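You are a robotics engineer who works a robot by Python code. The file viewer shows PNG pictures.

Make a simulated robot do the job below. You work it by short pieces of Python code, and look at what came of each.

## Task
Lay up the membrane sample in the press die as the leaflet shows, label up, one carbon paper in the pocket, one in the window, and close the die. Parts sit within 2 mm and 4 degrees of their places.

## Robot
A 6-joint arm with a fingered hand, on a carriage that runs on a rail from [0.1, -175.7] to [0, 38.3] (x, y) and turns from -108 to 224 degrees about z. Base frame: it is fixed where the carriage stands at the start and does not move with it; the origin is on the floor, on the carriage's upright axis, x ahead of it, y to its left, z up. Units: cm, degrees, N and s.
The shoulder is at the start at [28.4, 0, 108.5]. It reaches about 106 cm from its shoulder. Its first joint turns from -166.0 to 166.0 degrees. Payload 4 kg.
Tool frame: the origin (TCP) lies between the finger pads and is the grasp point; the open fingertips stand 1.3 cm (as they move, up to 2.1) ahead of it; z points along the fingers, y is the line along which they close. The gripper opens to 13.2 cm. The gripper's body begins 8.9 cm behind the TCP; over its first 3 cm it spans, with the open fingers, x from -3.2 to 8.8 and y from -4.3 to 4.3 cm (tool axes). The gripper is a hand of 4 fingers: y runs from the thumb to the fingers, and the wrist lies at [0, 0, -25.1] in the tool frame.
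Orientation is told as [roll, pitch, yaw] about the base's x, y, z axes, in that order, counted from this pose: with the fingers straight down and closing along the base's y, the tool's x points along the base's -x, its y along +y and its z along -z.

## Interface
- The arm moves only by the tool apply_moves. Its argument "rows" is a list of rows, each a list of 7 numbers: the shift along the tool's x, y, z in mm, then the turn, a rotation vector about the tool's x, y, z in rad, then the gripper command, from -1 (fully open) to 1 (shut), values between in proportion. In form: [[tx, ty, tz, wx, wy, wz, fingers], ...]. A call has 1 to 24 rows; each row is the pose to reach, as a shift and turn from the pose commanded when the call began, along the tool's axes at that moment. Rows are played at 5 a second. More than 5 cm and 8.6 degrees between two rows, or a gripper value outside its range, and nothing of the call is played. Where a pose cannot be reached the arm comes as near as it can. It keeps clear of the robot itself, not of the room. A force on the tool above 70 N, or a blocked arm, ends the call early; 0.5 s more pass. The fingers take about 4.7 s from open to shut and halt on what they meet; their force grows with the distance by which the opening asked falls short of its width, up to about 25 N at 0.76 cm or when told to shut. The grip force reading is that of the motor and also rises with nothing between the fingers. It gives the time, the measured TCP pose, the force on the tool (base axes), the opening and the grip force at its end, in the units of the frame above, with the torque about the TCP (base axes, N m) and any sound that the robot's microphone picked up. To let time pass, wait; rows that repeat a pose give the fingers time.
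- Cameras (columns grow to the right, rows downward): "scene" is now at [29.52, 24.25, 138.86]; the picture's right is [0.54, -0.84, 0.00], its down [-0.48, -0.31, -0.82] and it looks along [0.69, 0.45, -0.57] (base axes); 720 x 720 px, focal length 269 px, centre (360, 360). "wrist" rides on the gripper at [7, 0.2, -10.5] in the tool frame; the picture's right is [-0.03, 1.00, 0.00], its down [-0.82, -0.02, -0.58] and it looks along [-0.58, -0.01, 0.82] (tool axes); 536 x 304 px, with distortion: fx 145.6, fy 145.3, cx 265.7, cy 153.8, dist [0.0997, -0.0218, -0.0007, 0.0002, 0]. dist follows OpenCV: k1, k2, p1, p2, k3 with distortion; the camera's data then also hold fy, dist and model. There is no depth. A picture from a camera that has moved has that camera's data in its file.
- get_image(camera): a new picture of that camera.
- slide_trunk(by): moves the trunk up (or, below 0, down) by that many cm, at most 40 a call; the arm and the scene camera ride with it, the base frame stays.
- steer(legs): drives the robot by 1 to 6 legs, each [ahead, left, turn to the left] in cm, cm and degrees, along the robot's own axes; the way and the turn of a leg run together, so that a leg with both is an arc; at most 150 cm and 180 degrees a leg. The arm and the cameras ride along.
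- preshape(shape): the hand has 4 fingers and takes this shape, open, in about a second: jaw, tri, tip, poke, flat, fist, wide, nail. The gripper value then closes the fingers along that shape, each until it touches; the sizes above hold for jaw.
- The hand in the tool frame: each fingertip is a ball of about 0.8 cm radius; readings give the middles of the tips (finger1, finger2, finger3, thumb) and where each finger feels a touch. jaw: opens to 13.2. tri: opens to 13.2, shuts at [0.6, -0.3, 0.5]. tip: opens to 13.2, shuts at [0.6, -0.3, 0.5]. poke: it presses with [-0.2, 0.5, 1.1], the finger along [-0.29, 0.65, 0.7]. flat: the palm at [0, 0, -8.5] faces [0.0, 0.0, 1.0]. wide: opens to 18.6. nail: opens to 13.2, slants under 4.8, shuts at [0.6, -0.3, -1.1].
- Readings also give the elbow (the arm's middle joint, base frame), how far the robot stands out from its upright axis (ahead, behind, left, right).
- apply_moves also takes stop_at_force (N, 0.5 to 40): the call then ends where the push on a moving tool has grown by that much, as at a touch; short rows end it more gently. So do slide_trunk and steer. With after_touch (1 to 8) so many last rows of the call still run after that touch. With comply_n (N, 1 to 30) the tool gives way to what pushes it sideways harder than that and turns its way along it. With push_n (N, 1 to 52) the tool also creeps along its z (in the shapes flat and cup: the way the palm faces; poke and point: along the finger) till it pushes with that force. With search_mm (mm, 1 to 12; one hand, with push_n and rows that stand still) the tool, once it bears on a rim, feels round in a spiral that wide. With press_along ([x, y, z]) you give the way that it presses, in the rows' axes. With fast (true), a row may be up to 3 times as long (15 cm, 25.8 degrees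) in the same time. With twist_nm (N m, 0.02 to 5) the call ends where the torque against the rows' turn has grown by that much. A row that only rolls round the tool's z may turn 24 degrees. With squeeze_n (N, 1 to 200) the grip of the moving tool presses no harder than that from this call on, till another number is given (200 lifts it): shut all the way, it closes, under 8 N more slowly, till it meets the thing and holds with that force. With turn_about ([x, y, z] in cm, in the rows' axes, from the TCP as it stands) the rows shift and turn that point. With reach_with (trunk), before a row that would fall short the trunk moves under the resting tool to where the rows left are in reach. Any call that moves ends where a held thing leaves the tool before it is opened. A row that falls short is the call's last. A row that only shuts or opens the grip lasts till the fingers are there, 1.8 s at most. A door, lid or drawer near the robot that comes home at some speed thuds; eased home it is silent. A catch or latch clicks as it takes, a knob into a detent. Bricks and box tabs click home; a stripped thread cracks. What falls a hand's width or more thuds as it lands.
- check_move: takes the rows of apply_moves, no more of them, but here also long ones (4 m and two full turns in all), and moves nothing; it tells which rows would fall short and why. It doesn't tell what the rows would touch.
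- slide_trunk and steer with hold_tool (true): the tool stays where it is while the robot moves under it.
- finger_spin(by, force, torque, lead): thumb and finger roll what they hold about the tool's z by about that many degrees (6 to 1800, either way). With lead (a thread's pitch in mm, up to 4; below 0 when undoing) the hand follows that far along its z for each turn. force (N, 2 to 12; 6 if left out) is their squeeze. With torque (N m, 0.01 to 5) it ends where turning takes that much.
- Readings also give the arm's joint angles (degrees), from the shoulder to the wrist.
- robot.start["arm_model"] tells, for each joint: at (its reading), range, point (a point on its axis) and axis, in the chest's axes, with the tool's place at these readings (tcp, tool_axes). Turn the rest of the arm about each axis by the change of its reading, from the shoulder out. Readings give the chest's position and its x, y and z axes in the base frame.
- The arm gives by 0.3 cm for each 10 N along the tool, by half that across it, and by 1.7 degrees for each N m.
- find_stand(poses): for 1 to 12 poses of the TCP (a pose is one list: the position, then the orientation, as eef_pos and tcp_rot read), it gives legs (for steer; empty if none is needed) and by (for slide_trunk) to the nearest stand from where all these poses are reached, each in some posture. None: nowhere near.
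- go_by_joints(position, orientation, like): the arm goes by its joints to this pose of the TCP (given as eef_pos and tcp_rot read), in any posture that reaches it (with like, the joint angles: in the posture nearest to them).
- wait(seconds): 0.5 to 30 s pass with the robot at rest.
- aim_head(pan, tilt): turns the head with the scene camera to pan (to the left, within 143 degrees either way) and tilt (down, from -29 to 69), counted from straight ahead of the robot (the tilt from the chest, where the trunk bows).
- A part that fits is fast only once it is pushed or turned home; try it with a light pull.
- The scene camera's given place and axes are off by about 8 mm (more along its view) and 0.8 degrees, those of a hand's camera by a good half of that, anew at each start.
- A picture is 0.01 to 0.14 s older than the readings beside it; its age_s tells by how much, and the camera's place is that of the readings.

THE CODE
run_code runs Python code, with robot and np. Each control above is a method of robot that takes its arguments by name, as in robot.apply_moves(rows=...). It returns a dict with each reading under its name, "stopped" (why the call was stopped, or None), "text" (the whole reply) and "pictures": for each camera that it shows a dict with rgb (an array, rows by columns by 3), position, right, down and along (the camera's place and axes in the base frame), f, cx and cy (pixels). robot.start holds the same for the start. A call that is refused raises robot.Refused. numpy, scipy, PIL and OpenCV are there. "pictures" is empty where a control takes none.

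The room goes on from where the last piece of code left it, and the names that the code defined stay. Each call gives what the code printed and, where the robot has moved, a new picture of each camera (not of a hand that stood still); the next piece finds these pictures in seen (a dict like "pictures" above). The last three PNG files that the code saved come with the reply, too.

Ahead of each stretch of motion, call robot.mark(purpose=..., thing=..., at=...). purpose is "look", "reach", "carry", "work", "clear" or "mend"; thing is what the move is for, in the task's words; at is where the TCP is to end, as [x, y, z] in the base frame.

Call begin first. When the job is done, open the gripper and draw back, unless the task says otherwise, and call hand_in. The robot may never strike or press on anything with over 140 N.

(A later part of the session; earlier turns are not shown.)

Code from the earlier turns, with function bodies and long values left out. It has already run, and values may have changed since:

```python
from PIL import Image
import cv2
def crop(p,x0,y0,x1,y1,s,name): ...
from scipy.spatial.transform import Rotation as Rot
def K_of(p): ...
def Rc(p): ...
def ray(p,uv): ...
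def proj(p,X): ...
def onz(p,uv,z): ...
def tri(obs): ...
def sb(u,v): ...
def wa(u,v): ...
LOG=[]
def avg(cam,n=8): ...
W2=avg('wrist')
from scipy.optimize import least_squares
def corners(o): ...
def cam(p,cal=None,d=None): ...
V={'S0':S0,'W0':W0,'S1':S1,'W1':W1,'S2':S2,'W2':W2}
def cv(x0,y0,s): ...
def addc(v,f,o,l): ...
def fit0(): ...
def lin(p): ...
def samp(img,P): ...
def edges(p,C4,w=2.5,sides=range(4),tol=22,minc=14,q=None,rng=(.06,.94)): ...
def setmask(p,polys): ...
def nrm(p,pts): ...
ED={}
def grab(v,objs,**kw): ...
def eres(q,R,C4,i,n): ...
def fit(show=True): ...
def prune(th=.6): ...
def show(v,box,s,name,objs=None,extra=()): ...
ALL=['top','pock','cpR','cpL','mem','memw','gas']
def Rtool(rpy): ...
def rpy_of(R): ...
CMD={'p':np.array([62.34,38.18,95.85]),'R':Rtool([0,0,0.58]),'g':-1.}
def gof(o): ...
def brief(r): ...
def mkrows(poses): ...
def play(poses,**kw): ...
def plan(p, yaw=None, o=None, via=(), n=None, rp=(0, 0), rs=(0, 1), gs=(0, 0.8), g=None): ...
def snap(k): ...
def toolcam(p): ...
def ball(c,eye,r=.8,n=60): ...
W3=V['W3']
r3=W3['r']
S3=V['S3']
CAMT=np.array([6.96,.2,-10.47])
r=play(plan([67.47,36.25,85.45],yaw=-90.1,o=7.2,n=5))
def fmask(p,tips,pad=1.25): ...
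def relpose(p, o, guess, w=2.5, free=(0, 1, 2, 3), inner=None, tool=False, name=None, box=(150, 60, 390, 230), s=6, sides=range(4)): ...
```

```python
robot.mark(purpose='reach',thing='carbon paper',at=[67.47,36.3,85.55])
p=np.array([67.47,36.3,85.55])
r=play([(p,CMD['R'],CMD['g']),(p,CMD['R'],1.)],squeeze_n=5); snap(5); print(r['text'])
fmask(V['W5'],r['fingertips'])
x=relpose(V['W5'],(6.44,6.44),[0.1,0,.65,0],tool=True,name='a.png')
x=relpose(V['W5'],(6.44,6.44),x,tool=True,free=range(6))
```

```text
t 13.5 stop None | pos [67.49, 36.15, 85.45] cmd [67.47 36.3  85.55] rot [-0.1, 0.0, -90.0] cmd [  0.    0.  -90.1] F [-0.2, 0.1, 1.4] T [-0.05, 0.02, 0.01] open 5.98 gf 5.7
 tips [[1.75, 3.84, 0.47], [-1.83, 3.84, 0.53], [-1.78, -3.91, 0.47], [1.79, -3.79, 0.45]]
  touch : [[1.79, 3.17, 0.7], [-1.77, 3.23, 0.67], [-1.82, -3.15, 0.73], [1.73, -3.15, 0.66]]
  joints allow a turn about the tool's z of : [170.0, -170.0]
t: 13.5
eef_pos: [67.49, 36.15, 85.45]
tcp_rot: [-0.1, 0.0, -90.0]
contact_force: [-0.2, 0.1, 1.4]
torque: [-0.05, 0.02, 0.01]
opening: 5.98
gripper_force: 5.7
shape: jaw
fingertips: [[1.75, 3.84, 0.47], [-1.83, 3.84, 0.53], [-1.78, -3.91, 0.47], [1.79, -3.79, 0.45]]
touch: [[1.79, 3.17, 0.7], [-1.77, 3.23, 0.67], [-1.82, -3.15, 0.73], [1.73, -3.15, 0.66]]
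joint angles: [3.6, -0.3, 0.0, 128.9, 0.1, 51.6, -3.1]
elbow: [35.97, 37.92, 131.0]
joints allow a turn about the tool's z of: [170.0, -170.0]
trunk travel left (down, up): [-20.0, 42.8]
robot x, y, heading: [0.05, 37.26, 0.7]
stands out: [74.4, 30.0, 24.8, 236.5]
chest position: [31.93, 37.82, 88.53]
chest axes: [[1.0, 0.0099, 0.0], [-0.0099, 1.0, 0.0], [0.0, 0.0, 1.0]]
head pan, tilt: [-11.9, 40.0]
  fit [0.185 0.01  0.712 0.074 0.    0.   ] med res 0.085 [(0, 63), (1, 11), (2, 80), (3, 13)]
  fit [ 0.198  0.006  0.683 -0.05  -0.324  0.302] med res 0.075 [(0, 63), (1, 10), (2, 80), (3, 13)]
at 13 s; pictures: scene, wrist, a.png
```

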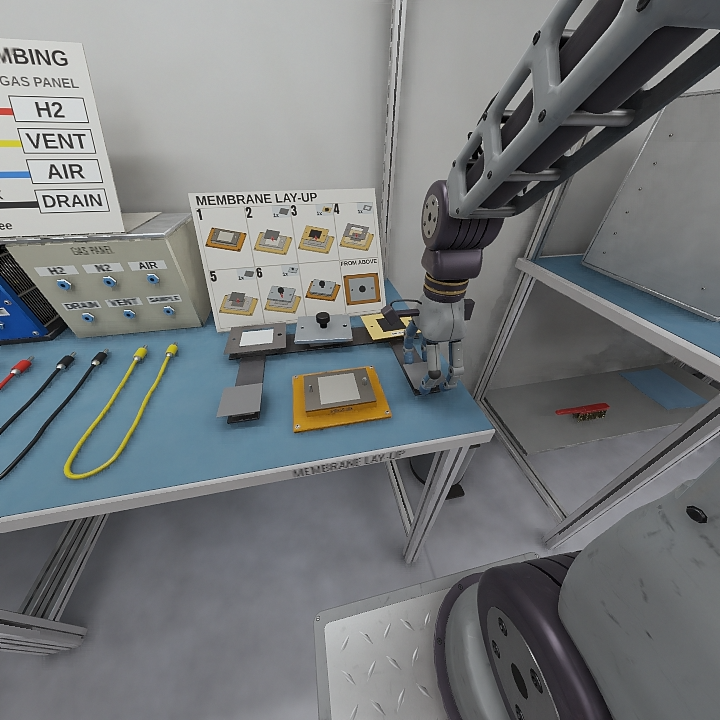

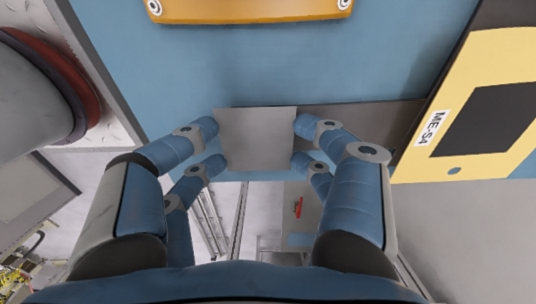

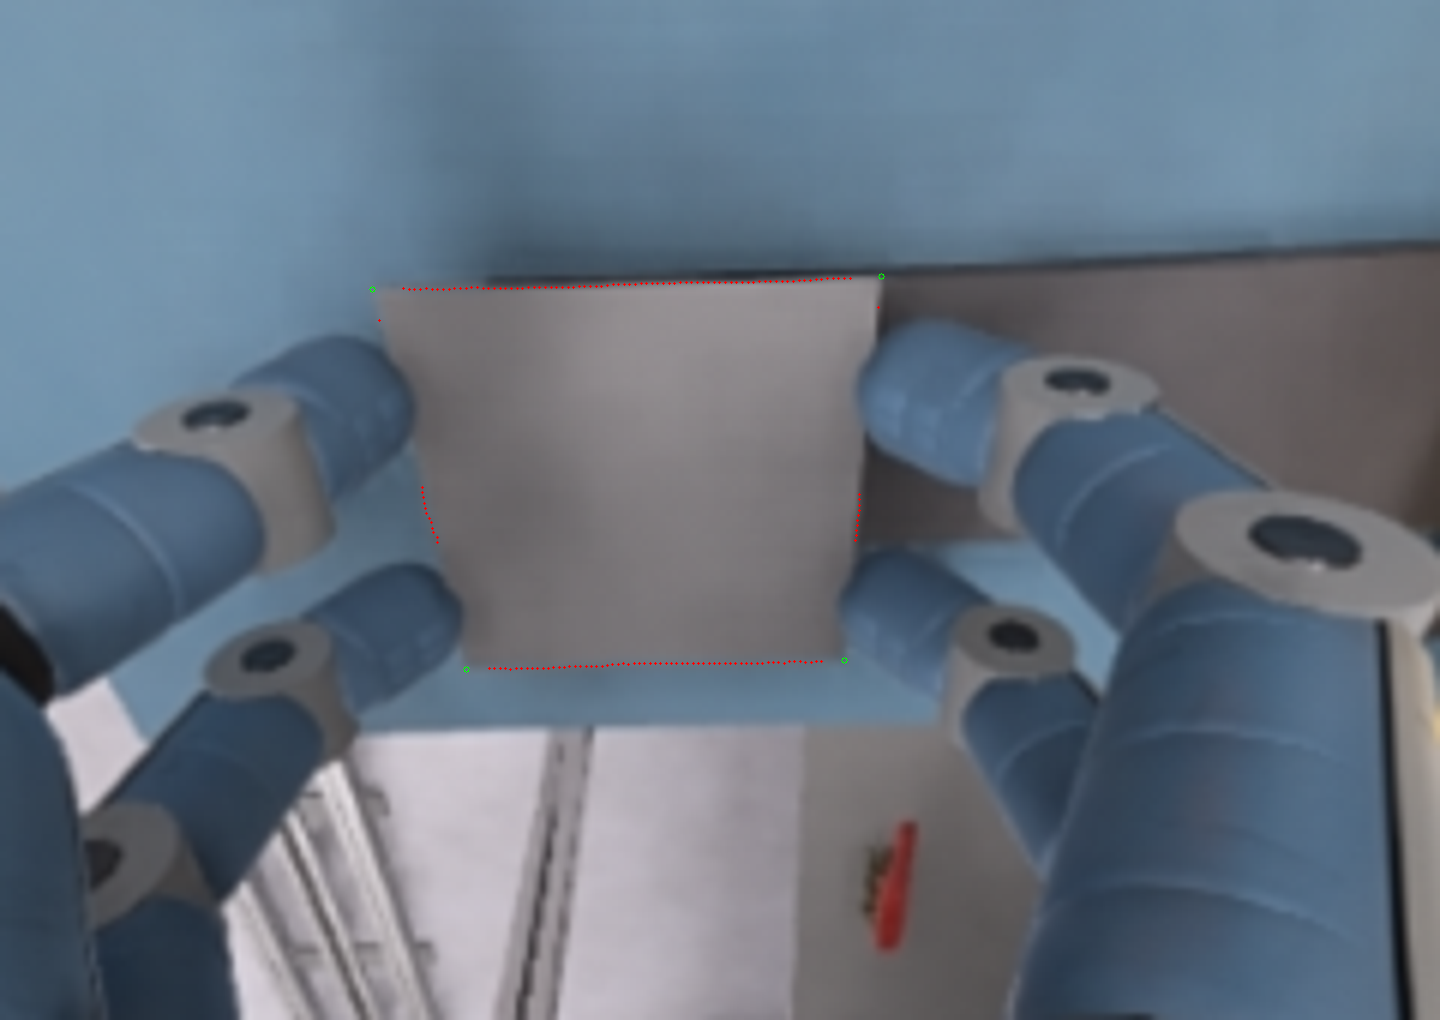

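```python
robot.mark(purpose='carry',thing='carbon paper',at=[67.5,52.25,85.6])
r=play(plan([67.5,52.25,87.8],via=[[67.47,36.3,91],[67.5,38,90],[67.5,52.25,90.5]],n=14)); snap(6)
fmask(V['W6'],r['fingertips'],1.1)
xp=relpose(V['W6'],(6.44,6.44),[0.19,0,.7,0],tool=True,name='a.png',box=(150,20,390,230),s=5)
crop(V['S6'],280,330,460,440,7,'b.png')
```

```text
t 14.6 stop stopped in row 4: the held thing left the tool; the commanded pose is now the measured one | pos [67.46, 37.14, 88.67] cmd [67.5  52.25 87.8 ] rot [-0.1, -0.1, -90.0] cmd [  0.    0.  -90.1] F [0.6, -0.1, 0.0] T [-0.03, -0.02, 0.0] open 4.58 gf 5.3
 tips [[1.76, 2.87, 0.4], [-1.89, 2.97, 0.51], [-1.75, -3.43, 0.49], [1.8, -2.68, 0.37]]
  touch : [[1.44, 3.04, 1.33], [-2.13, 3.03, 1.28], [-1.49, -3.39, 1.36], None]
  joints allow a turn about the tool's z of : [170.0, -170.0]
  stopped in row 4 : the held thing left the tool; the commanded pose is now the measured one
  fit [ 0.507 -1.726  0.305 -0.047  0.     0.   ] med res 0.103 [(0, 43), (1, 14), (2, 59)]
at 18 s; pictures: scene, wrist, a.png, b.png
```

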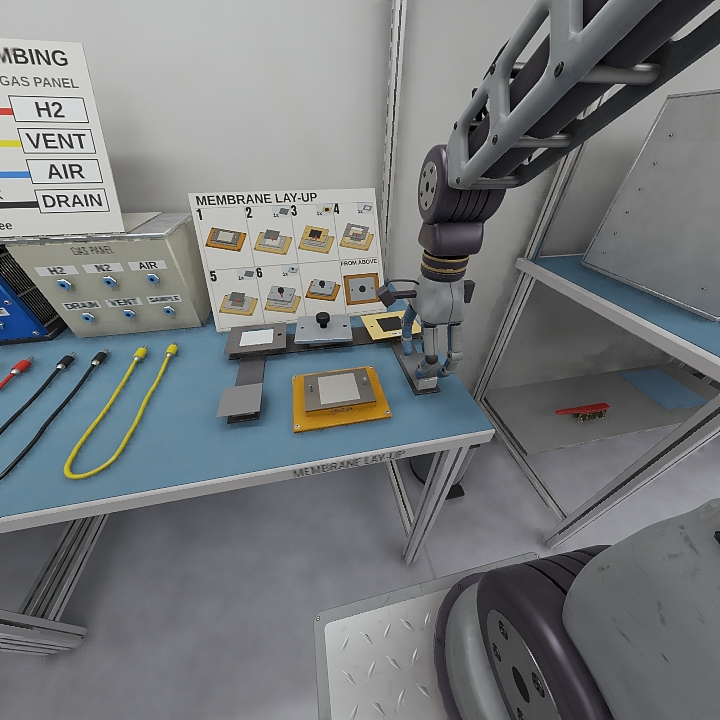

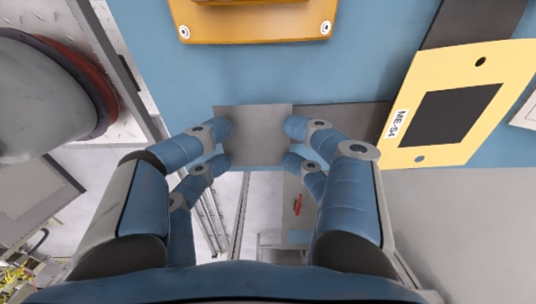

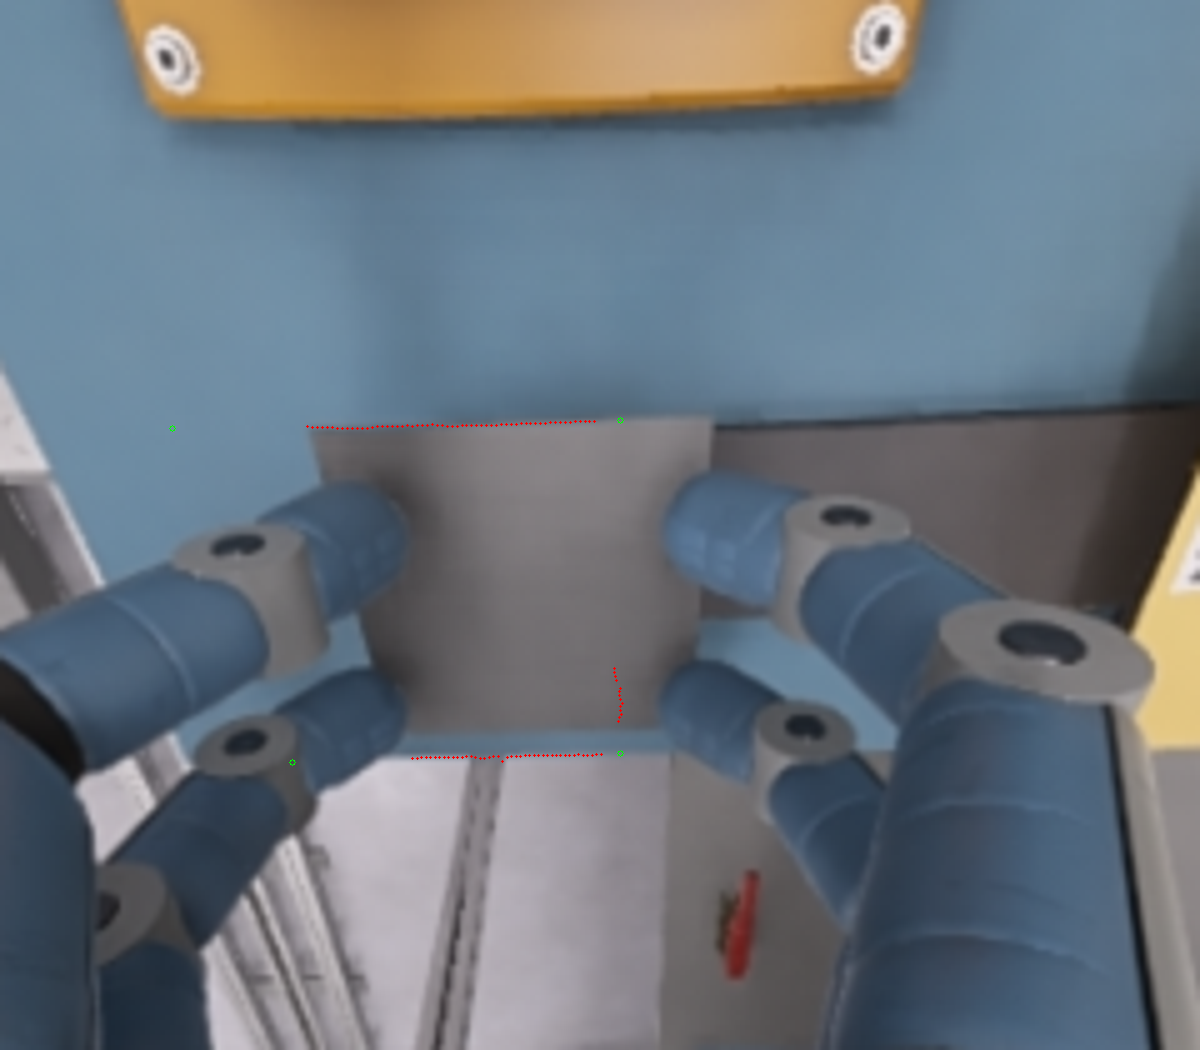

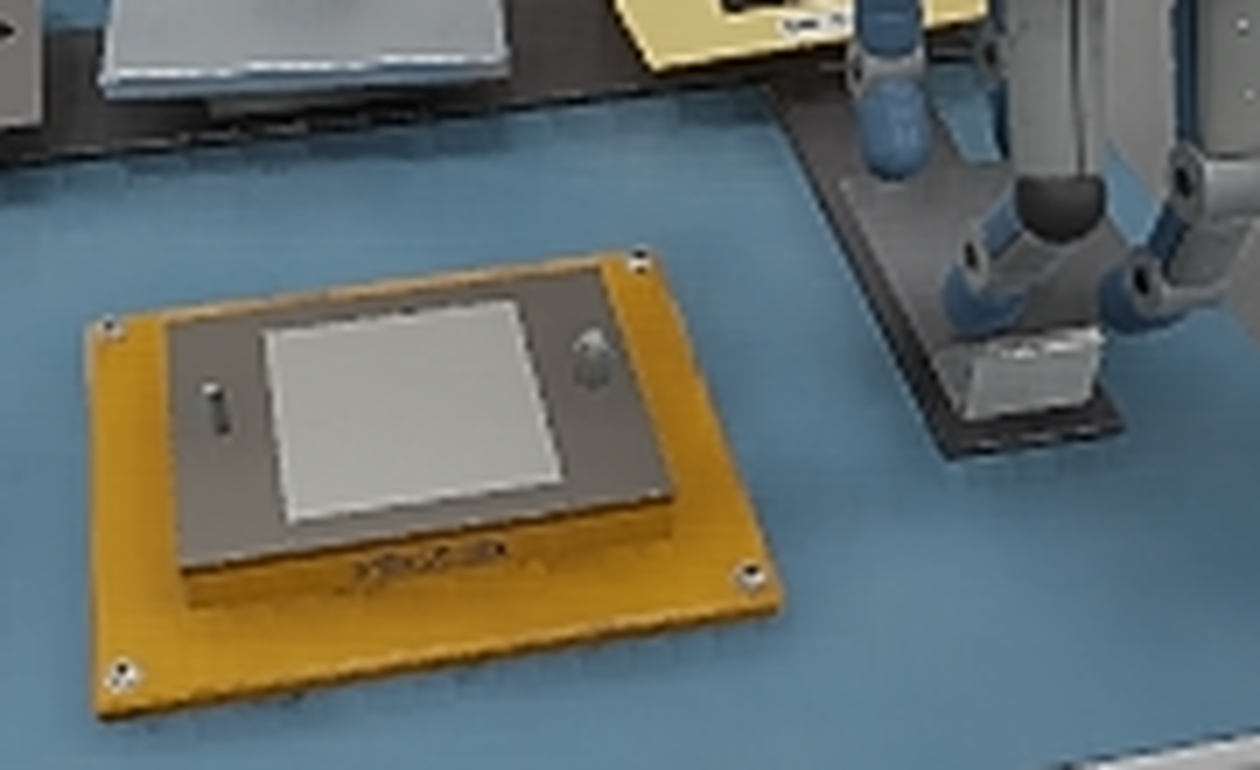

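```python
CMD['p']=np.array([67.46,37.14,88.67]); CMD['R']=Rtool([-.1,-.1,-90.0])
r=robot.wait(seconds=0.5); LOG.append((dict(CMD),r)); brief(r); snap(7)
print(np.abs(V['W7']['f32']-V['W6']['f32'])[100:175,210:300].mean())
fmask(V['W7'],r['fingertips'],1.1)
xp=relpose(V['W7'],(6.44,6.44),[0.19,-.17,1.33,0],tool=True,name='a.png',box=(170,85,350,195),s=8,w=1.5)
xp=relpose(V['W7'],(6.44,6.44),xp,tool=True,free=range(6),w=1.5)
crop(V['S7'],385,325,475,405,12,'b.png')
```

```text
t 20.9 stop None | pos [67.46, 37.14, 88.67] cmd [67.46 37.14 88.67] rot [-0.2, 0.0, -90.0] cmd [ -0.1  -0.1 -90. ] F [0.0, -0.1, -0.1] T [-0.01, 0.03, -0.01] open 4.58 gf 5.5
 tips [[1.76, 2.87, 0.4], [-1.89, 2.97, 0.51], [-1.75, -3.43, 0.49], [1.8, -2.68, 0.37]]
  mean force : [0.31, -0.01, -0.06]
  touch : [[1.51, 2.99, 1.3], [-2.09, 2.96, 1.26], [-1.43, -3.38, 1.38], None]
1.7485185
  fit [ 0.195 -0.196  1.4   -0.221  0.     0.   ] med res 0.075 [(0, 48), (1, 5), (2, 80), (3, 5)]
  fit [ 0.215 -0.188  1.354 -0.668 -1.25   0.455] med res 0.055 [(0, 47), (1, 5), (2, 80), (3, 5)]
at 25 s; pictures: scene, wrist, a.png, b.png
```

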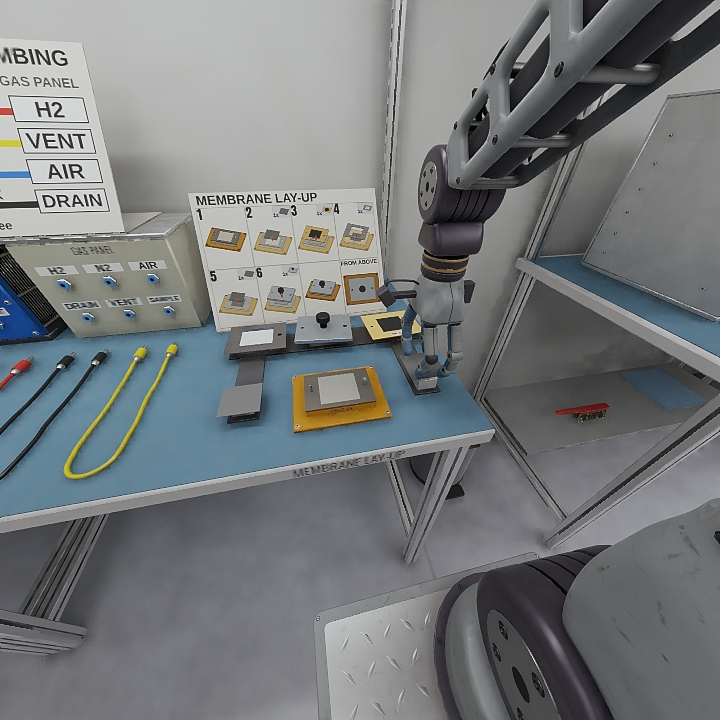

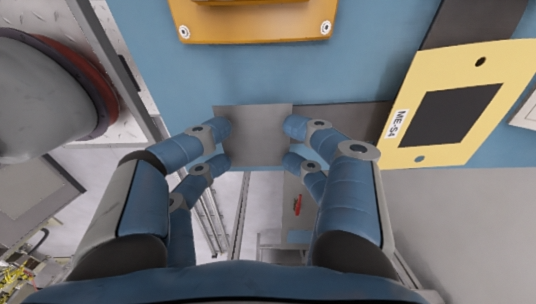

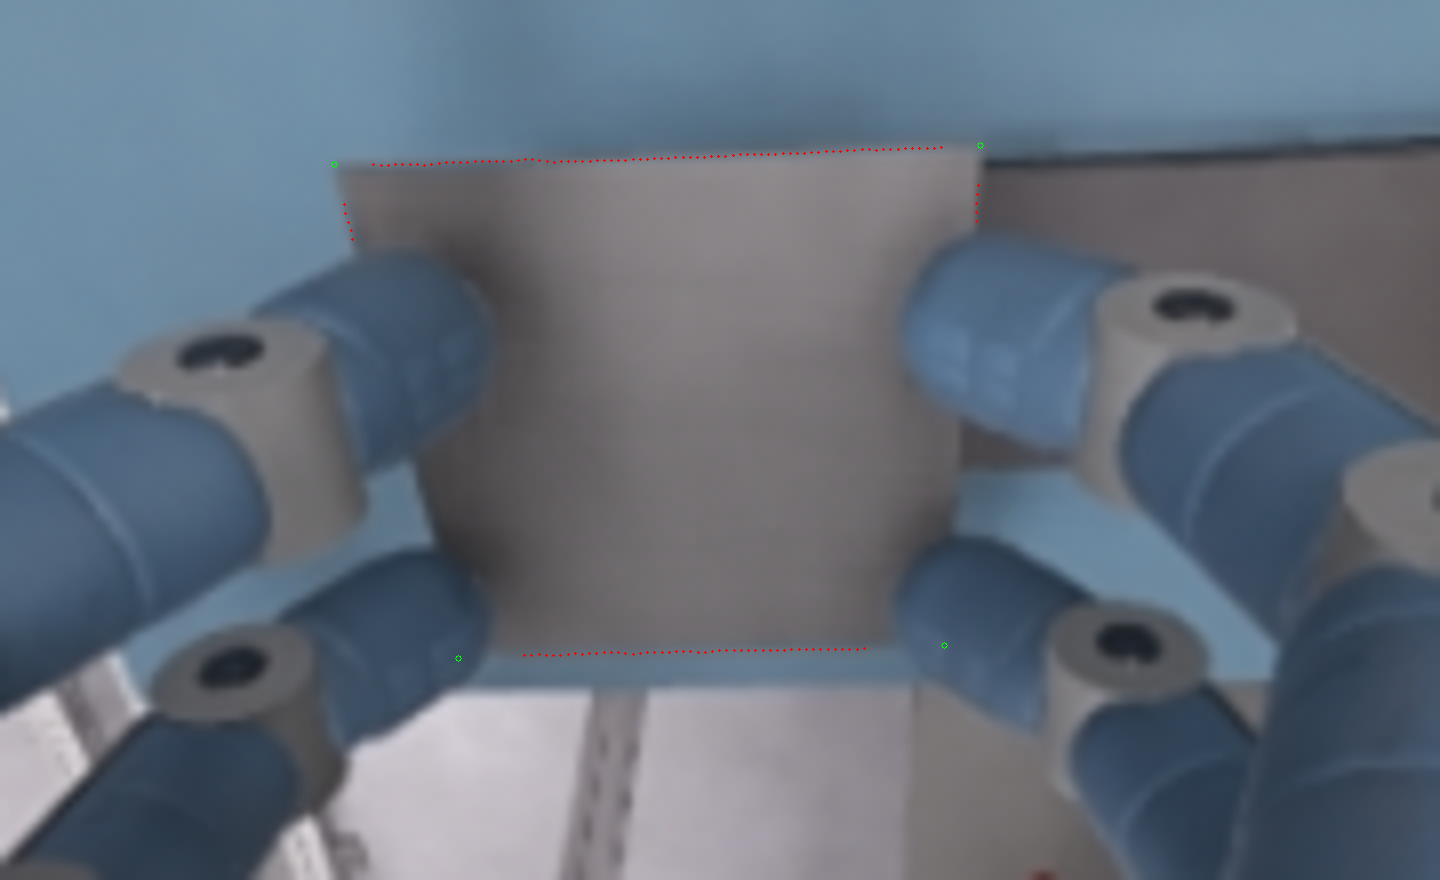

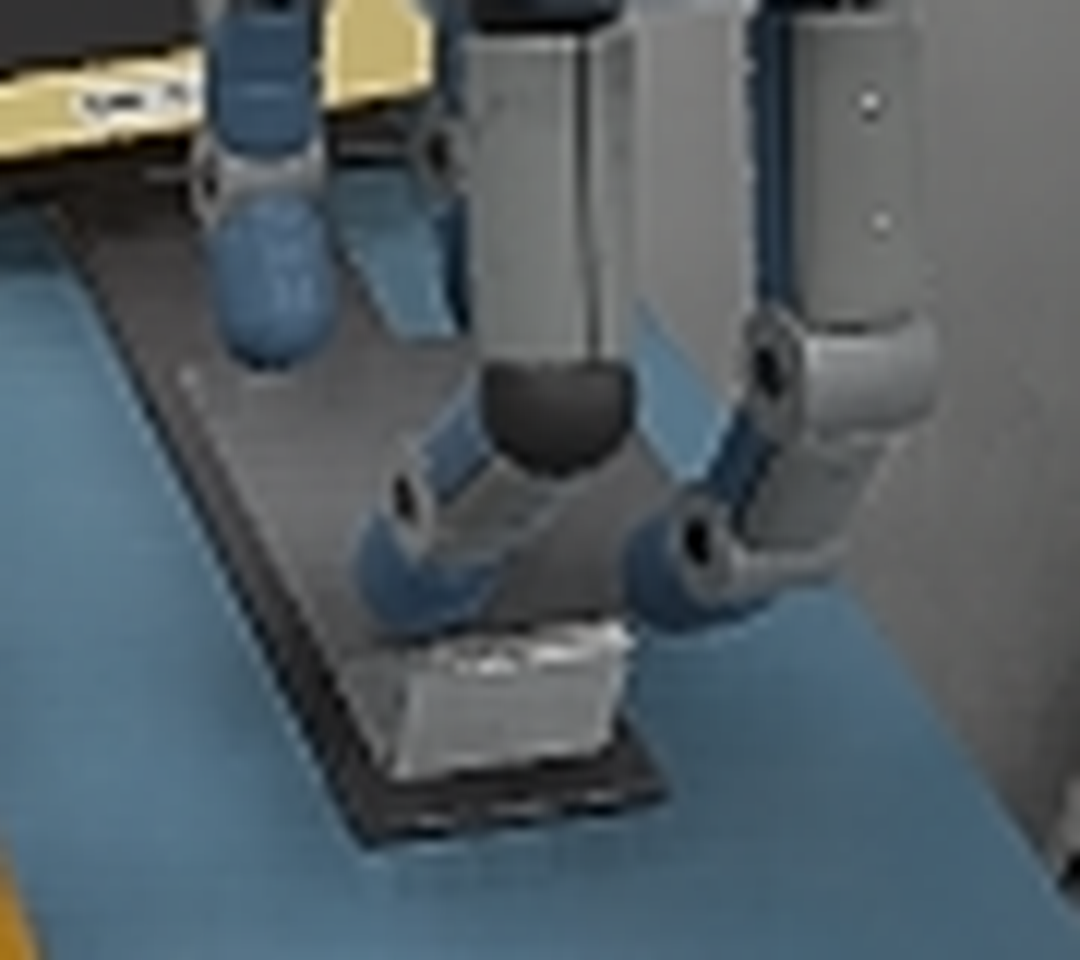

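```python
snap(8)
for k in ('W6','W7','W8'):
    fmask(V[k],r['fingertips'],1.0)
    xp=relpose(V[k],(6.44,6.44),[0.19,-.19,1.38,0],tool=True,w=1.5)
a=V['W6']['f32'][95:180,200:320];b=V['W8']['f32'][95:180,200:320]; b=b*a.mean()/b.mean()
Image.fromarray(np.clip(128+8*(a-b),0,255).astype(np.uint8)).resize((960,680),Image.NEAREST).save('a.png')
```

```text
fit [ 0.195 -0.197  1.398 -0.217  0.     0.   ] med res 0.083 [(0, 49), (1, 7), (2, 80), (3, 6)]
  fit [ 0.195 -0.197  1.4   -0.215  0.     0.   ] med res 0.076 [(0, 49), (1, 7), (2, 80), (3, 6)]
  fit [ 0.195 -0.197  1.401 -0.226  0.     0.   ] med res 0.084 [(0, 49), (1, 7), (2, 80), (3, 6)]
at 30 s; pictures: a.png
```

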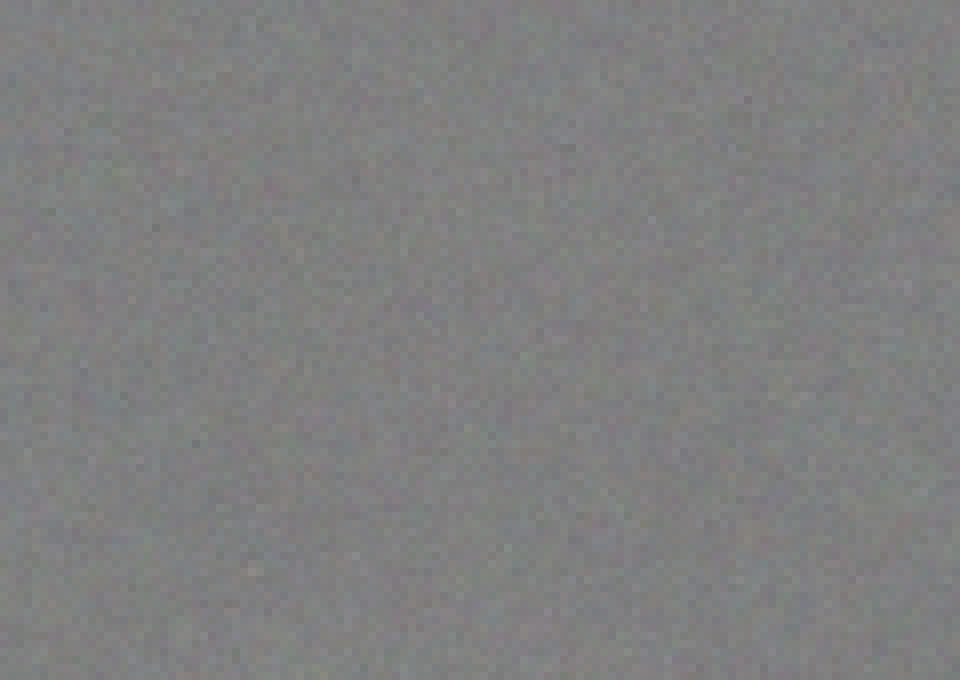

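```python
robot.mark(purpose='carry',thing='carbon paper',at=[67.69,52.12,85.7])
r=play(plan([67.69,52.12,87.4],yaw=-90.1,via=[[67.6,48,88.7],[67.69,52.12,88.9]],n=15)); snap(9)
fmask(V['W9'],r['fingertips'],1.0)
xp=relpose(V['W9'],(6.44,6.44),[0.19,-.19,1.38,0],tool=True,name='a.png',box=(150,10,390,220),s=6,w=1.5)
crop(V['S9'],280,330,460,440,7,'b.png')
```

```text
t 33.5 stop None | pos [67.73, 52.02, 87.39] cmd [67.69 52.12 87.4 ] rot [-0.2, 0.0, -90.0] cmd [  0.    0.  -90.1] F [-0.4, 0.6, 0.9] T [0.03, 0.0, 0.0] open 4.58 gf 4.6
 tips [[1.76, 2.87, 0.4], [-1.89, 2.97, 0.51], [-1.75, -3.43, 0.49], [1.8, -2.68, 0.37]]
  touch : [[1.55, 2.98, 1.28], [-2.12, 2.98, 1.29], [-1.47, -3.43, 1.32], None]
  joints allow a turn about the tool's z of : [150.0, -190.0]
  fit [ 0.178 -0.217  1.429  0.305  0.     0.   ] med res 0.124 [(0, 48), (1, 6), (2, 60), (3, 5)]
at 37 s; pictures: scene, wrist, a.png, b.png
```

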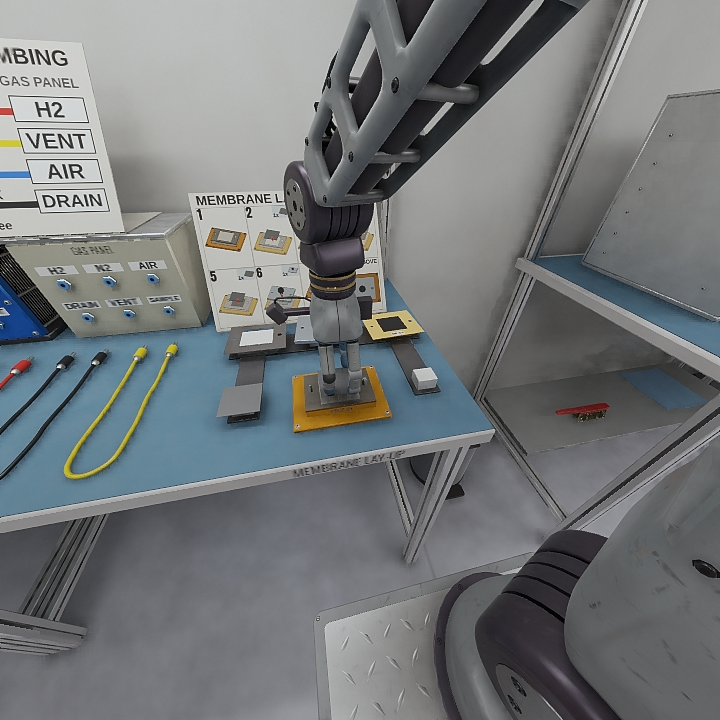

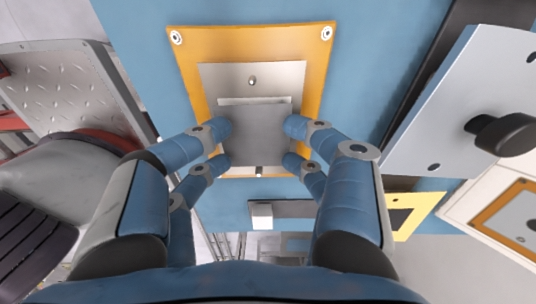

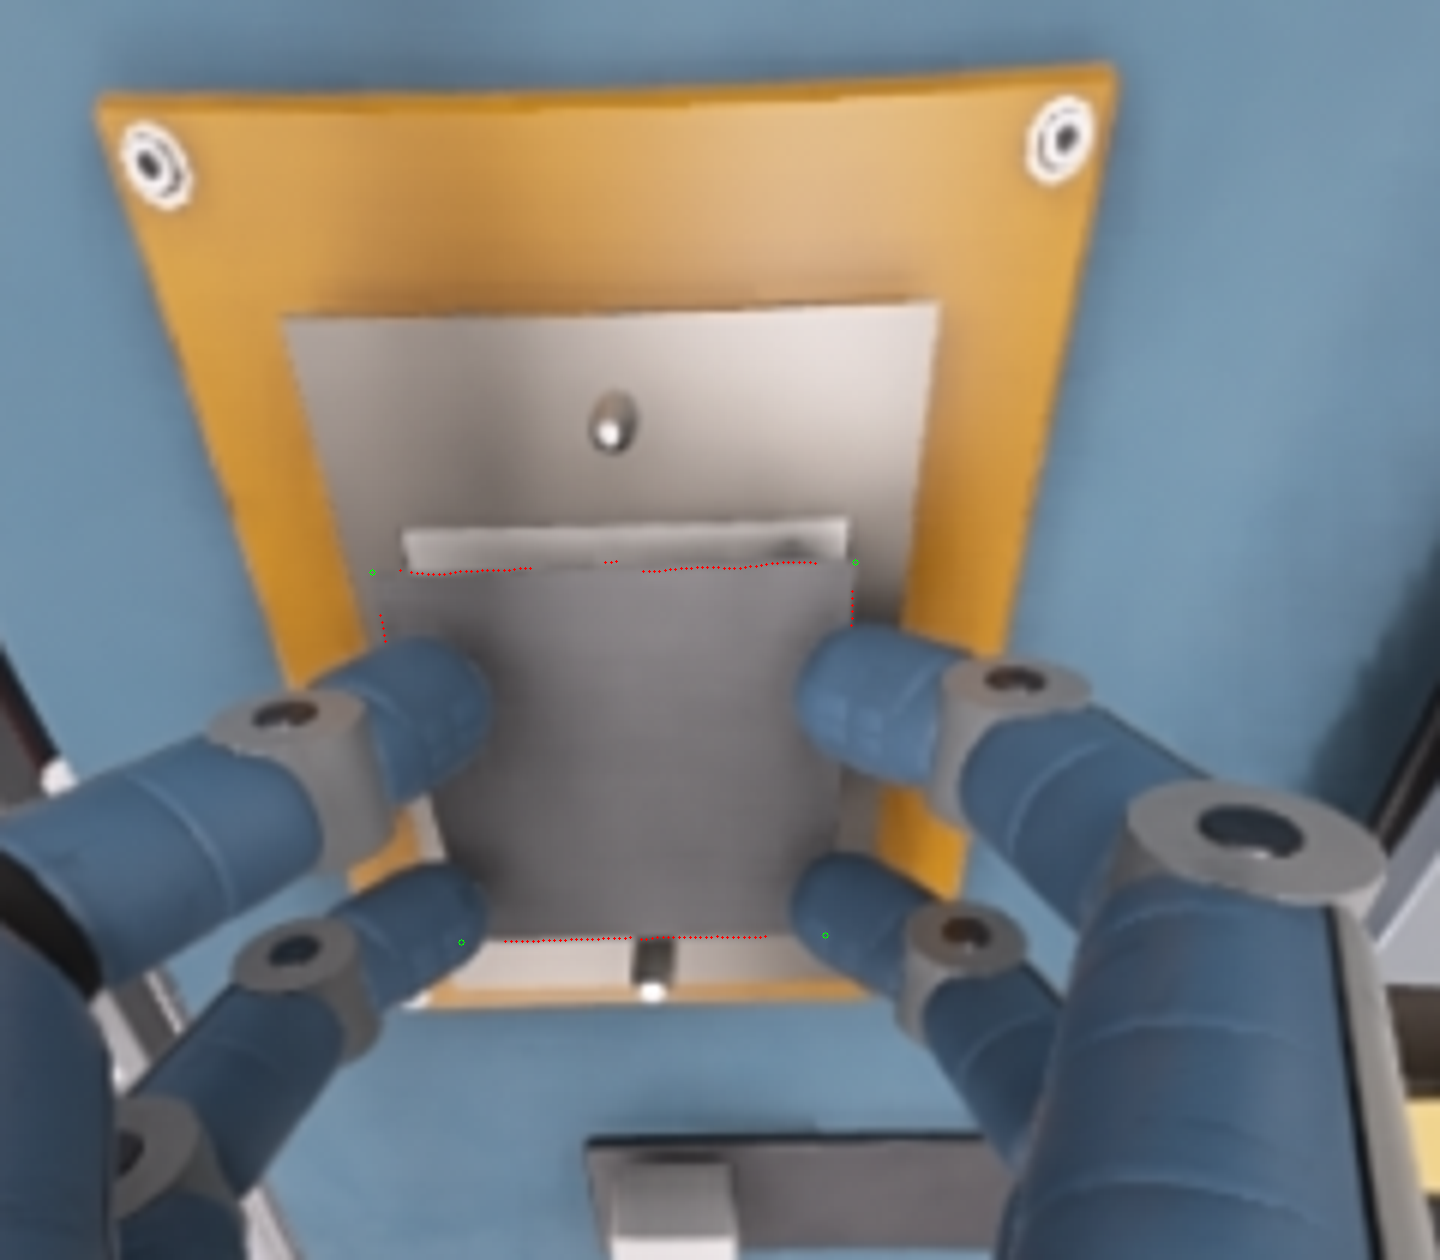

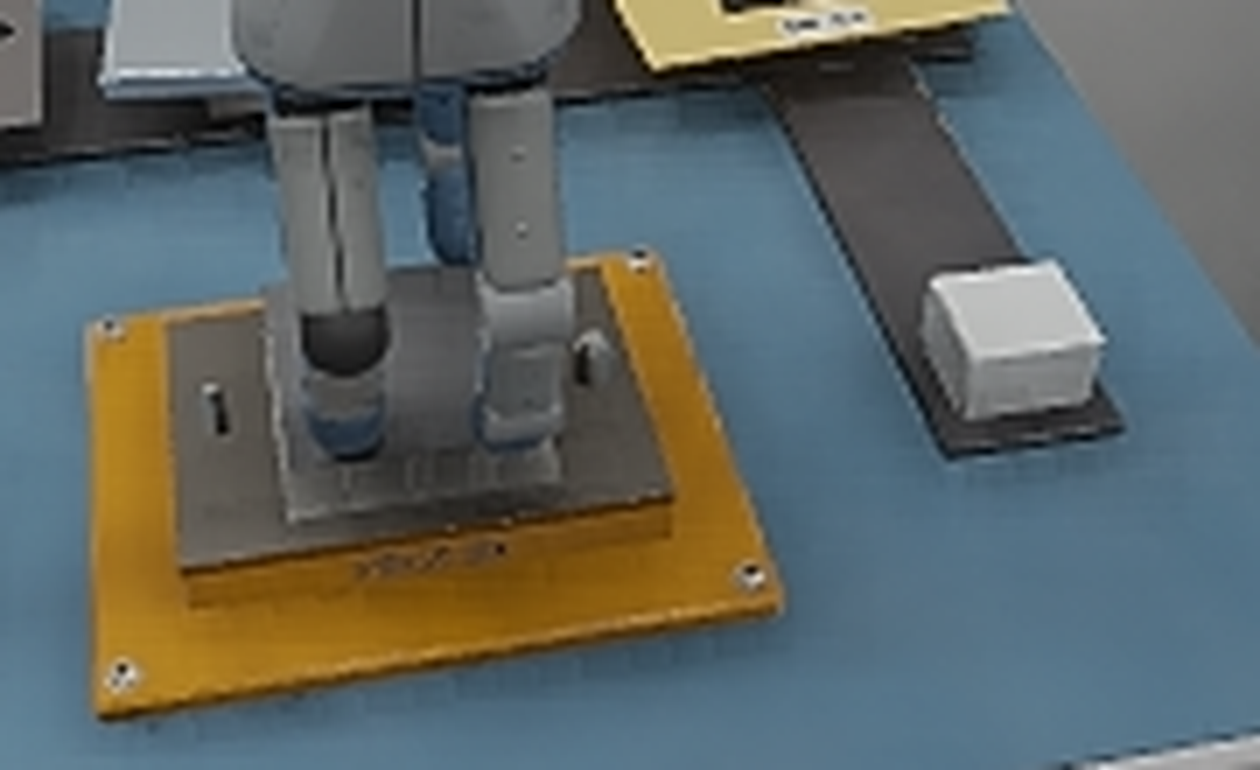

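```python
def addmask(p,x,sz,grow=2):
    x=np.r_[x,np.zeros(6-len(x))]
    C=x[:3]+(np.array([[-1,-1,0],[-1,1,0],[1,1,0],[1,-1,0]])*[sz[0]/2,sz[1]/2,0])@Rot.from_euler('zxy',x[3:],degrees=True).as_matrix().T
    P=np.concatenate([C[i]+(C[(i+1)%4]-C[i])*np.linspace(0,1,10)[:,None] for i in range(4)])
    m=np.zeros_like(p['mask']); cv2.fillPoly(m,[proj(cam(toolcam(p)),P).round().astype(np.int32)],1); p['mask']|=cv2.dilate(m,np.ones((2*grow+1,)*2,np.uint8))
addmask(V['W9'],[.195,-.197,1.4,-.2],(6.44,6.44))
xd=relpose(V['W9'],(11.63,8.41),[0.2,-.19,3.14,0],inner=(6.6,6.6),tool=True,name='a.png',box=(170,40,350,200),s=7,w=2)
xd6=relpose(V['W9'],(11.63,8.41),xd,inner=(6.6,6.6),tool=True,free=range(6),w=1.5)
grab('W9',['top','pock'],w=2); fmask(V['W4'],V['W4']['r']['fingertips']); grab('W4',['cpR','mem','memw'],w=2); grab('W7',['mem','memw'],w=2); grab('S9',['cpL','mem','memw'],w=1.5)
fit(False); prune(.6); fit()
for v in ('W3','W4','W7','W9'):
    q=cam(V[v],cal=np.zeros(6)); c=V[v]['cmd']; print(v,V[v]['d'],'cam in cmd tool frame',c['R'].T@(q['position']-c['p']))
```

```text
fit [ 0.256 -0.139  2.951  0.112  0.     0.   ] med res 0.082 [(0, 56), (1, 28), (2, 80), (3, 28), (2, 75)]
  fit [ 0.254 -0.134  2.962  0.192  0.489 -0.099] med res 0.073 [(0, 55), (1, 28), (2, 80), (3, 28), (2, 75)]
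scene [-0.445  0.039  0.364  0.582  0.592 -0.118] +- [0.109 0.232 0.199 0.049 0.105 0.081]
wrist [ 0.79   0.197  0.024  0.512 -0.072  0.284] +- [0.052 0.175 0.236 0.048 0.077 0.1  ]
cpL [67.606 68.271 84.735 -0.132  6.445  6.407] +- [0.084 0.074 0.293 0.174 0.017 0.015]
cpR [67.521 36.237 84.731 -0.28   6.471  6.433] +- [0.041 0.041 0.293 0.148 0.013 0.013]
gas [85.815 67.226 84.664 -0.029 10.335 12.082] +- [0.09  0.081 0.295 0.176 0.031 0.027]
mem [85.243 37.32  84.753  3.967 10.161 12.118] +- [0.052 0.051 0.293 0.135 0.023 0.024]
memw [85.211 37.343 84.8    3.987  5.736  5.757] +- [0.053 0.051 0.293 0.161 0.015 0.013]
pock [67.559 52.256 84.259 -0.187  6.589  6.591] +- [0.057 0.053 0.293 0.166 0.017 0.015]
top [67.556 52.263 84.278 -0.169  8.417 11.631] +- [0.057 0.053 0.293 0.137 0.017 0.022]
W3 [ 0.026  0.033 -0.021 -0.097 -0.002  0.083] cam in cmd tool frame [  6.874   0.208 -10.389]
W4 [ 0.044  0.05  -0.064  0.246 -0.003 -0.122] cam in cmd tool frame [  6.82    0.312 -10.486]
W7 [-0.003 -0.054  0.004 -0.03   0.005 -0.001] cam in cmd tool frame [  6.818   0.088 -10.506]
W9 [-0.069 -0.075 -0.016 -0.043  0.004 -0.013] cam in cmd tool frame [  6.906   0.249 -10.364]
at 37 s; pictures: a.png
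```

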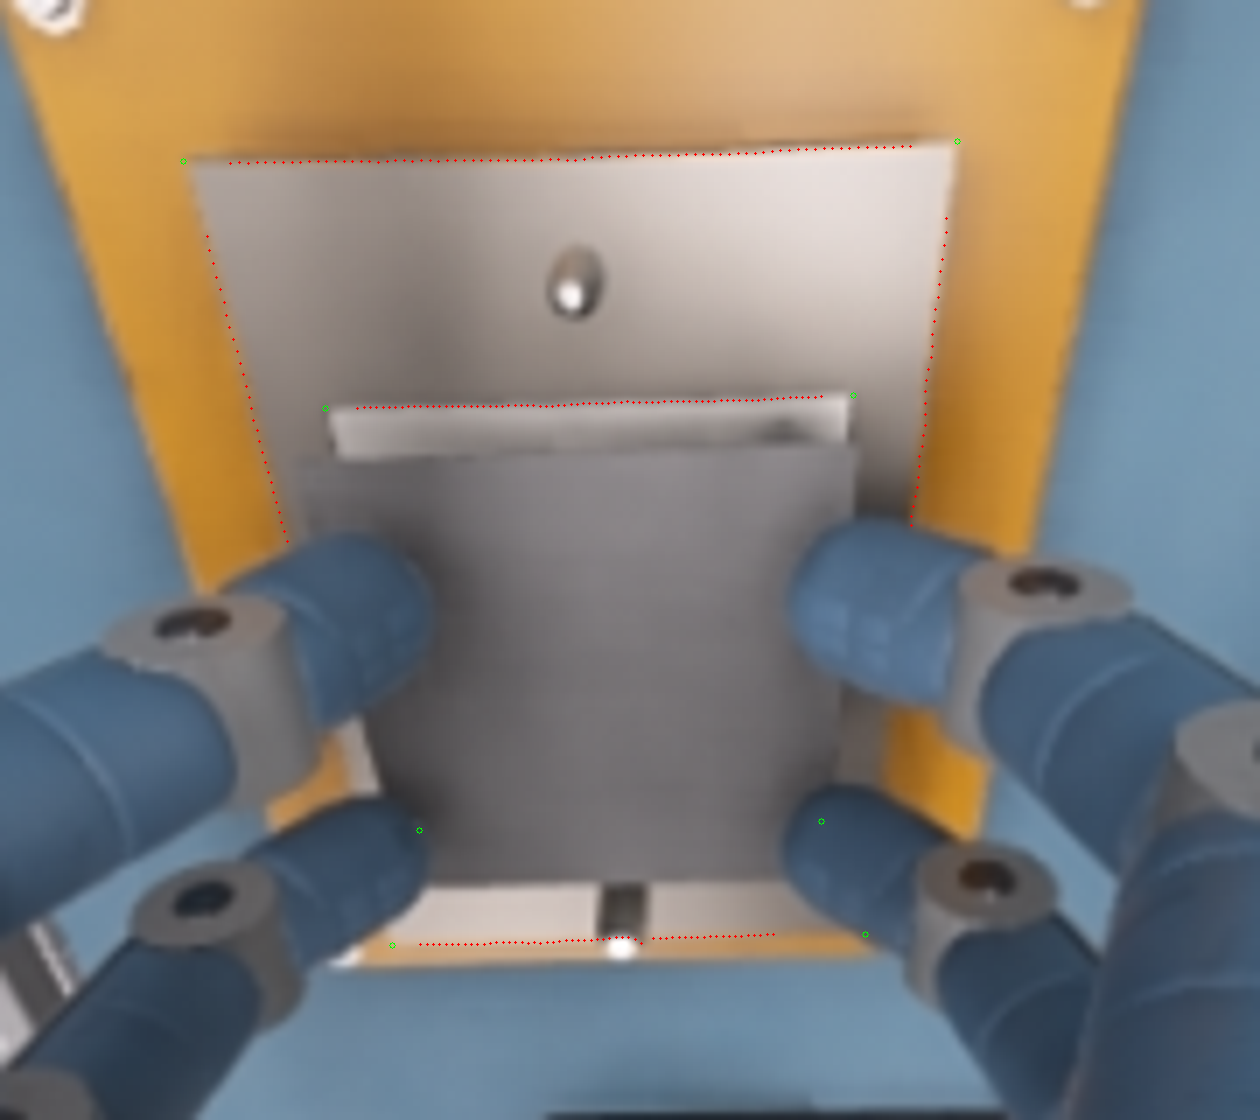

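```python
for (v,o),l in list(ED.items()):
    if v[0]=='W': ED[(v,o)]=[(i,pts[m],n[m]) for i,pts,n in l for m in [np.hypot(*(pts-[265.7,153.8]).T)<245] if m.sum()>=4]
for o in ('mem','memw'): ED.pop(('W4',o))
fit()
robot.mark(purpose='carry',thing='carbon paper',at=[67.75,52.18,85.9])
r=play(plan([67.75,52.18,86.0],yaw=-90.35,n=5),stop_at_force=4); snap(10)
fmask(V['W10'],r['fingertips'],1.0)
xp=relpose(V['W8'],(6.44,6.44),[0.19,-.19,1.38,0],tool=True,w=1.5)
addmask(V['W10'],xp,(6.44,6.44))
xd=relpose(V['W10'],(11.63,8.41),[0.2,-.19,1.55,0],tool=True,name='a.png',box=(170,40,350,200),s=7,w=2)
```

```text
scene [-0.44   0.051  0.302  0.655  0.536 -0.143] +- [0.11  0.232 0.199 0.051 0.105 0.081]
wrist [ 0.814  0.134 -0.026  0.307 -0.02   0.252] +- [0.052 0.176 0.236 0.054 0.078 0.101]
cpL [67.614 68.326 84.787 -0.043  6.458  6.413] +- [0.084 0.075 0.293 0.174 0.017 0.016]
cpR [67.535 36.277 84.789 -0.181  6.453  6.431] +- [0.041 0.041 0.293 0.149 0.014 0.014]
gas [85.827 67.297 84.749  0.048 10.362 12.088] +- [0.09  0.082 0.295 0.177 0.031 0.027]
mem [85.339 37.364 84.8    4.069 10.157 12.119] +- [0.053 0.052 0.293 0.141 0.024 0.024]
memw [85.305 37.388 84.837  4.077  5.748  5.751] +- [0.053 0.052 0.294 0.173 0.015 0.014]
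pock [67.582 52.301 84.305 -0.131  6.6    6.598] +- [0.057 0.053 0.294 0.166 0.017 0.015]
top [67.577 52.305 84.325 -0.097  8.421 11.641] +- [0.057 0.053 0.293 0.137 0.017 0.022]
t 39.1 stop None | pos [67.71, 52.14, 86.0] cmd [67.75 52.18 86.  ] rot [-0.2, 0.2, -90.5] cmd [  0.     0.   -90.35] F [0.4, 0.1, 0.1] T [-0.03, 0.0, 0.0] open 4.58 gf 4.9
 tips [[1.76, 2.87, 0.4], [-1.89, 2.97, 0.51], [-1.75, -3.43, 0.49], [1.8, -2.68, 0.37]]
  touch : [[1.44, 3.02, 1.26], [-2.11, 3.0, 1.26], [-1.47, -3.45, 1.39], None]
  joints allow a turn about the tool's z of : [150.0, -190.0]
  fit [ 0.152 -0.18   1.404 -0.156  0.     0.   ] med res 0.082 [(0, 49), (1, 7), (2, 80), (3, 6)]
  fit [ 0.209 -0.136  1.568 -0.343  0.     0.   ] med res 0.112 [(0, 52), (1, 24), (2, 80), (3, 24)]
at 43 s; pictures: scene, wrist, a.png
```

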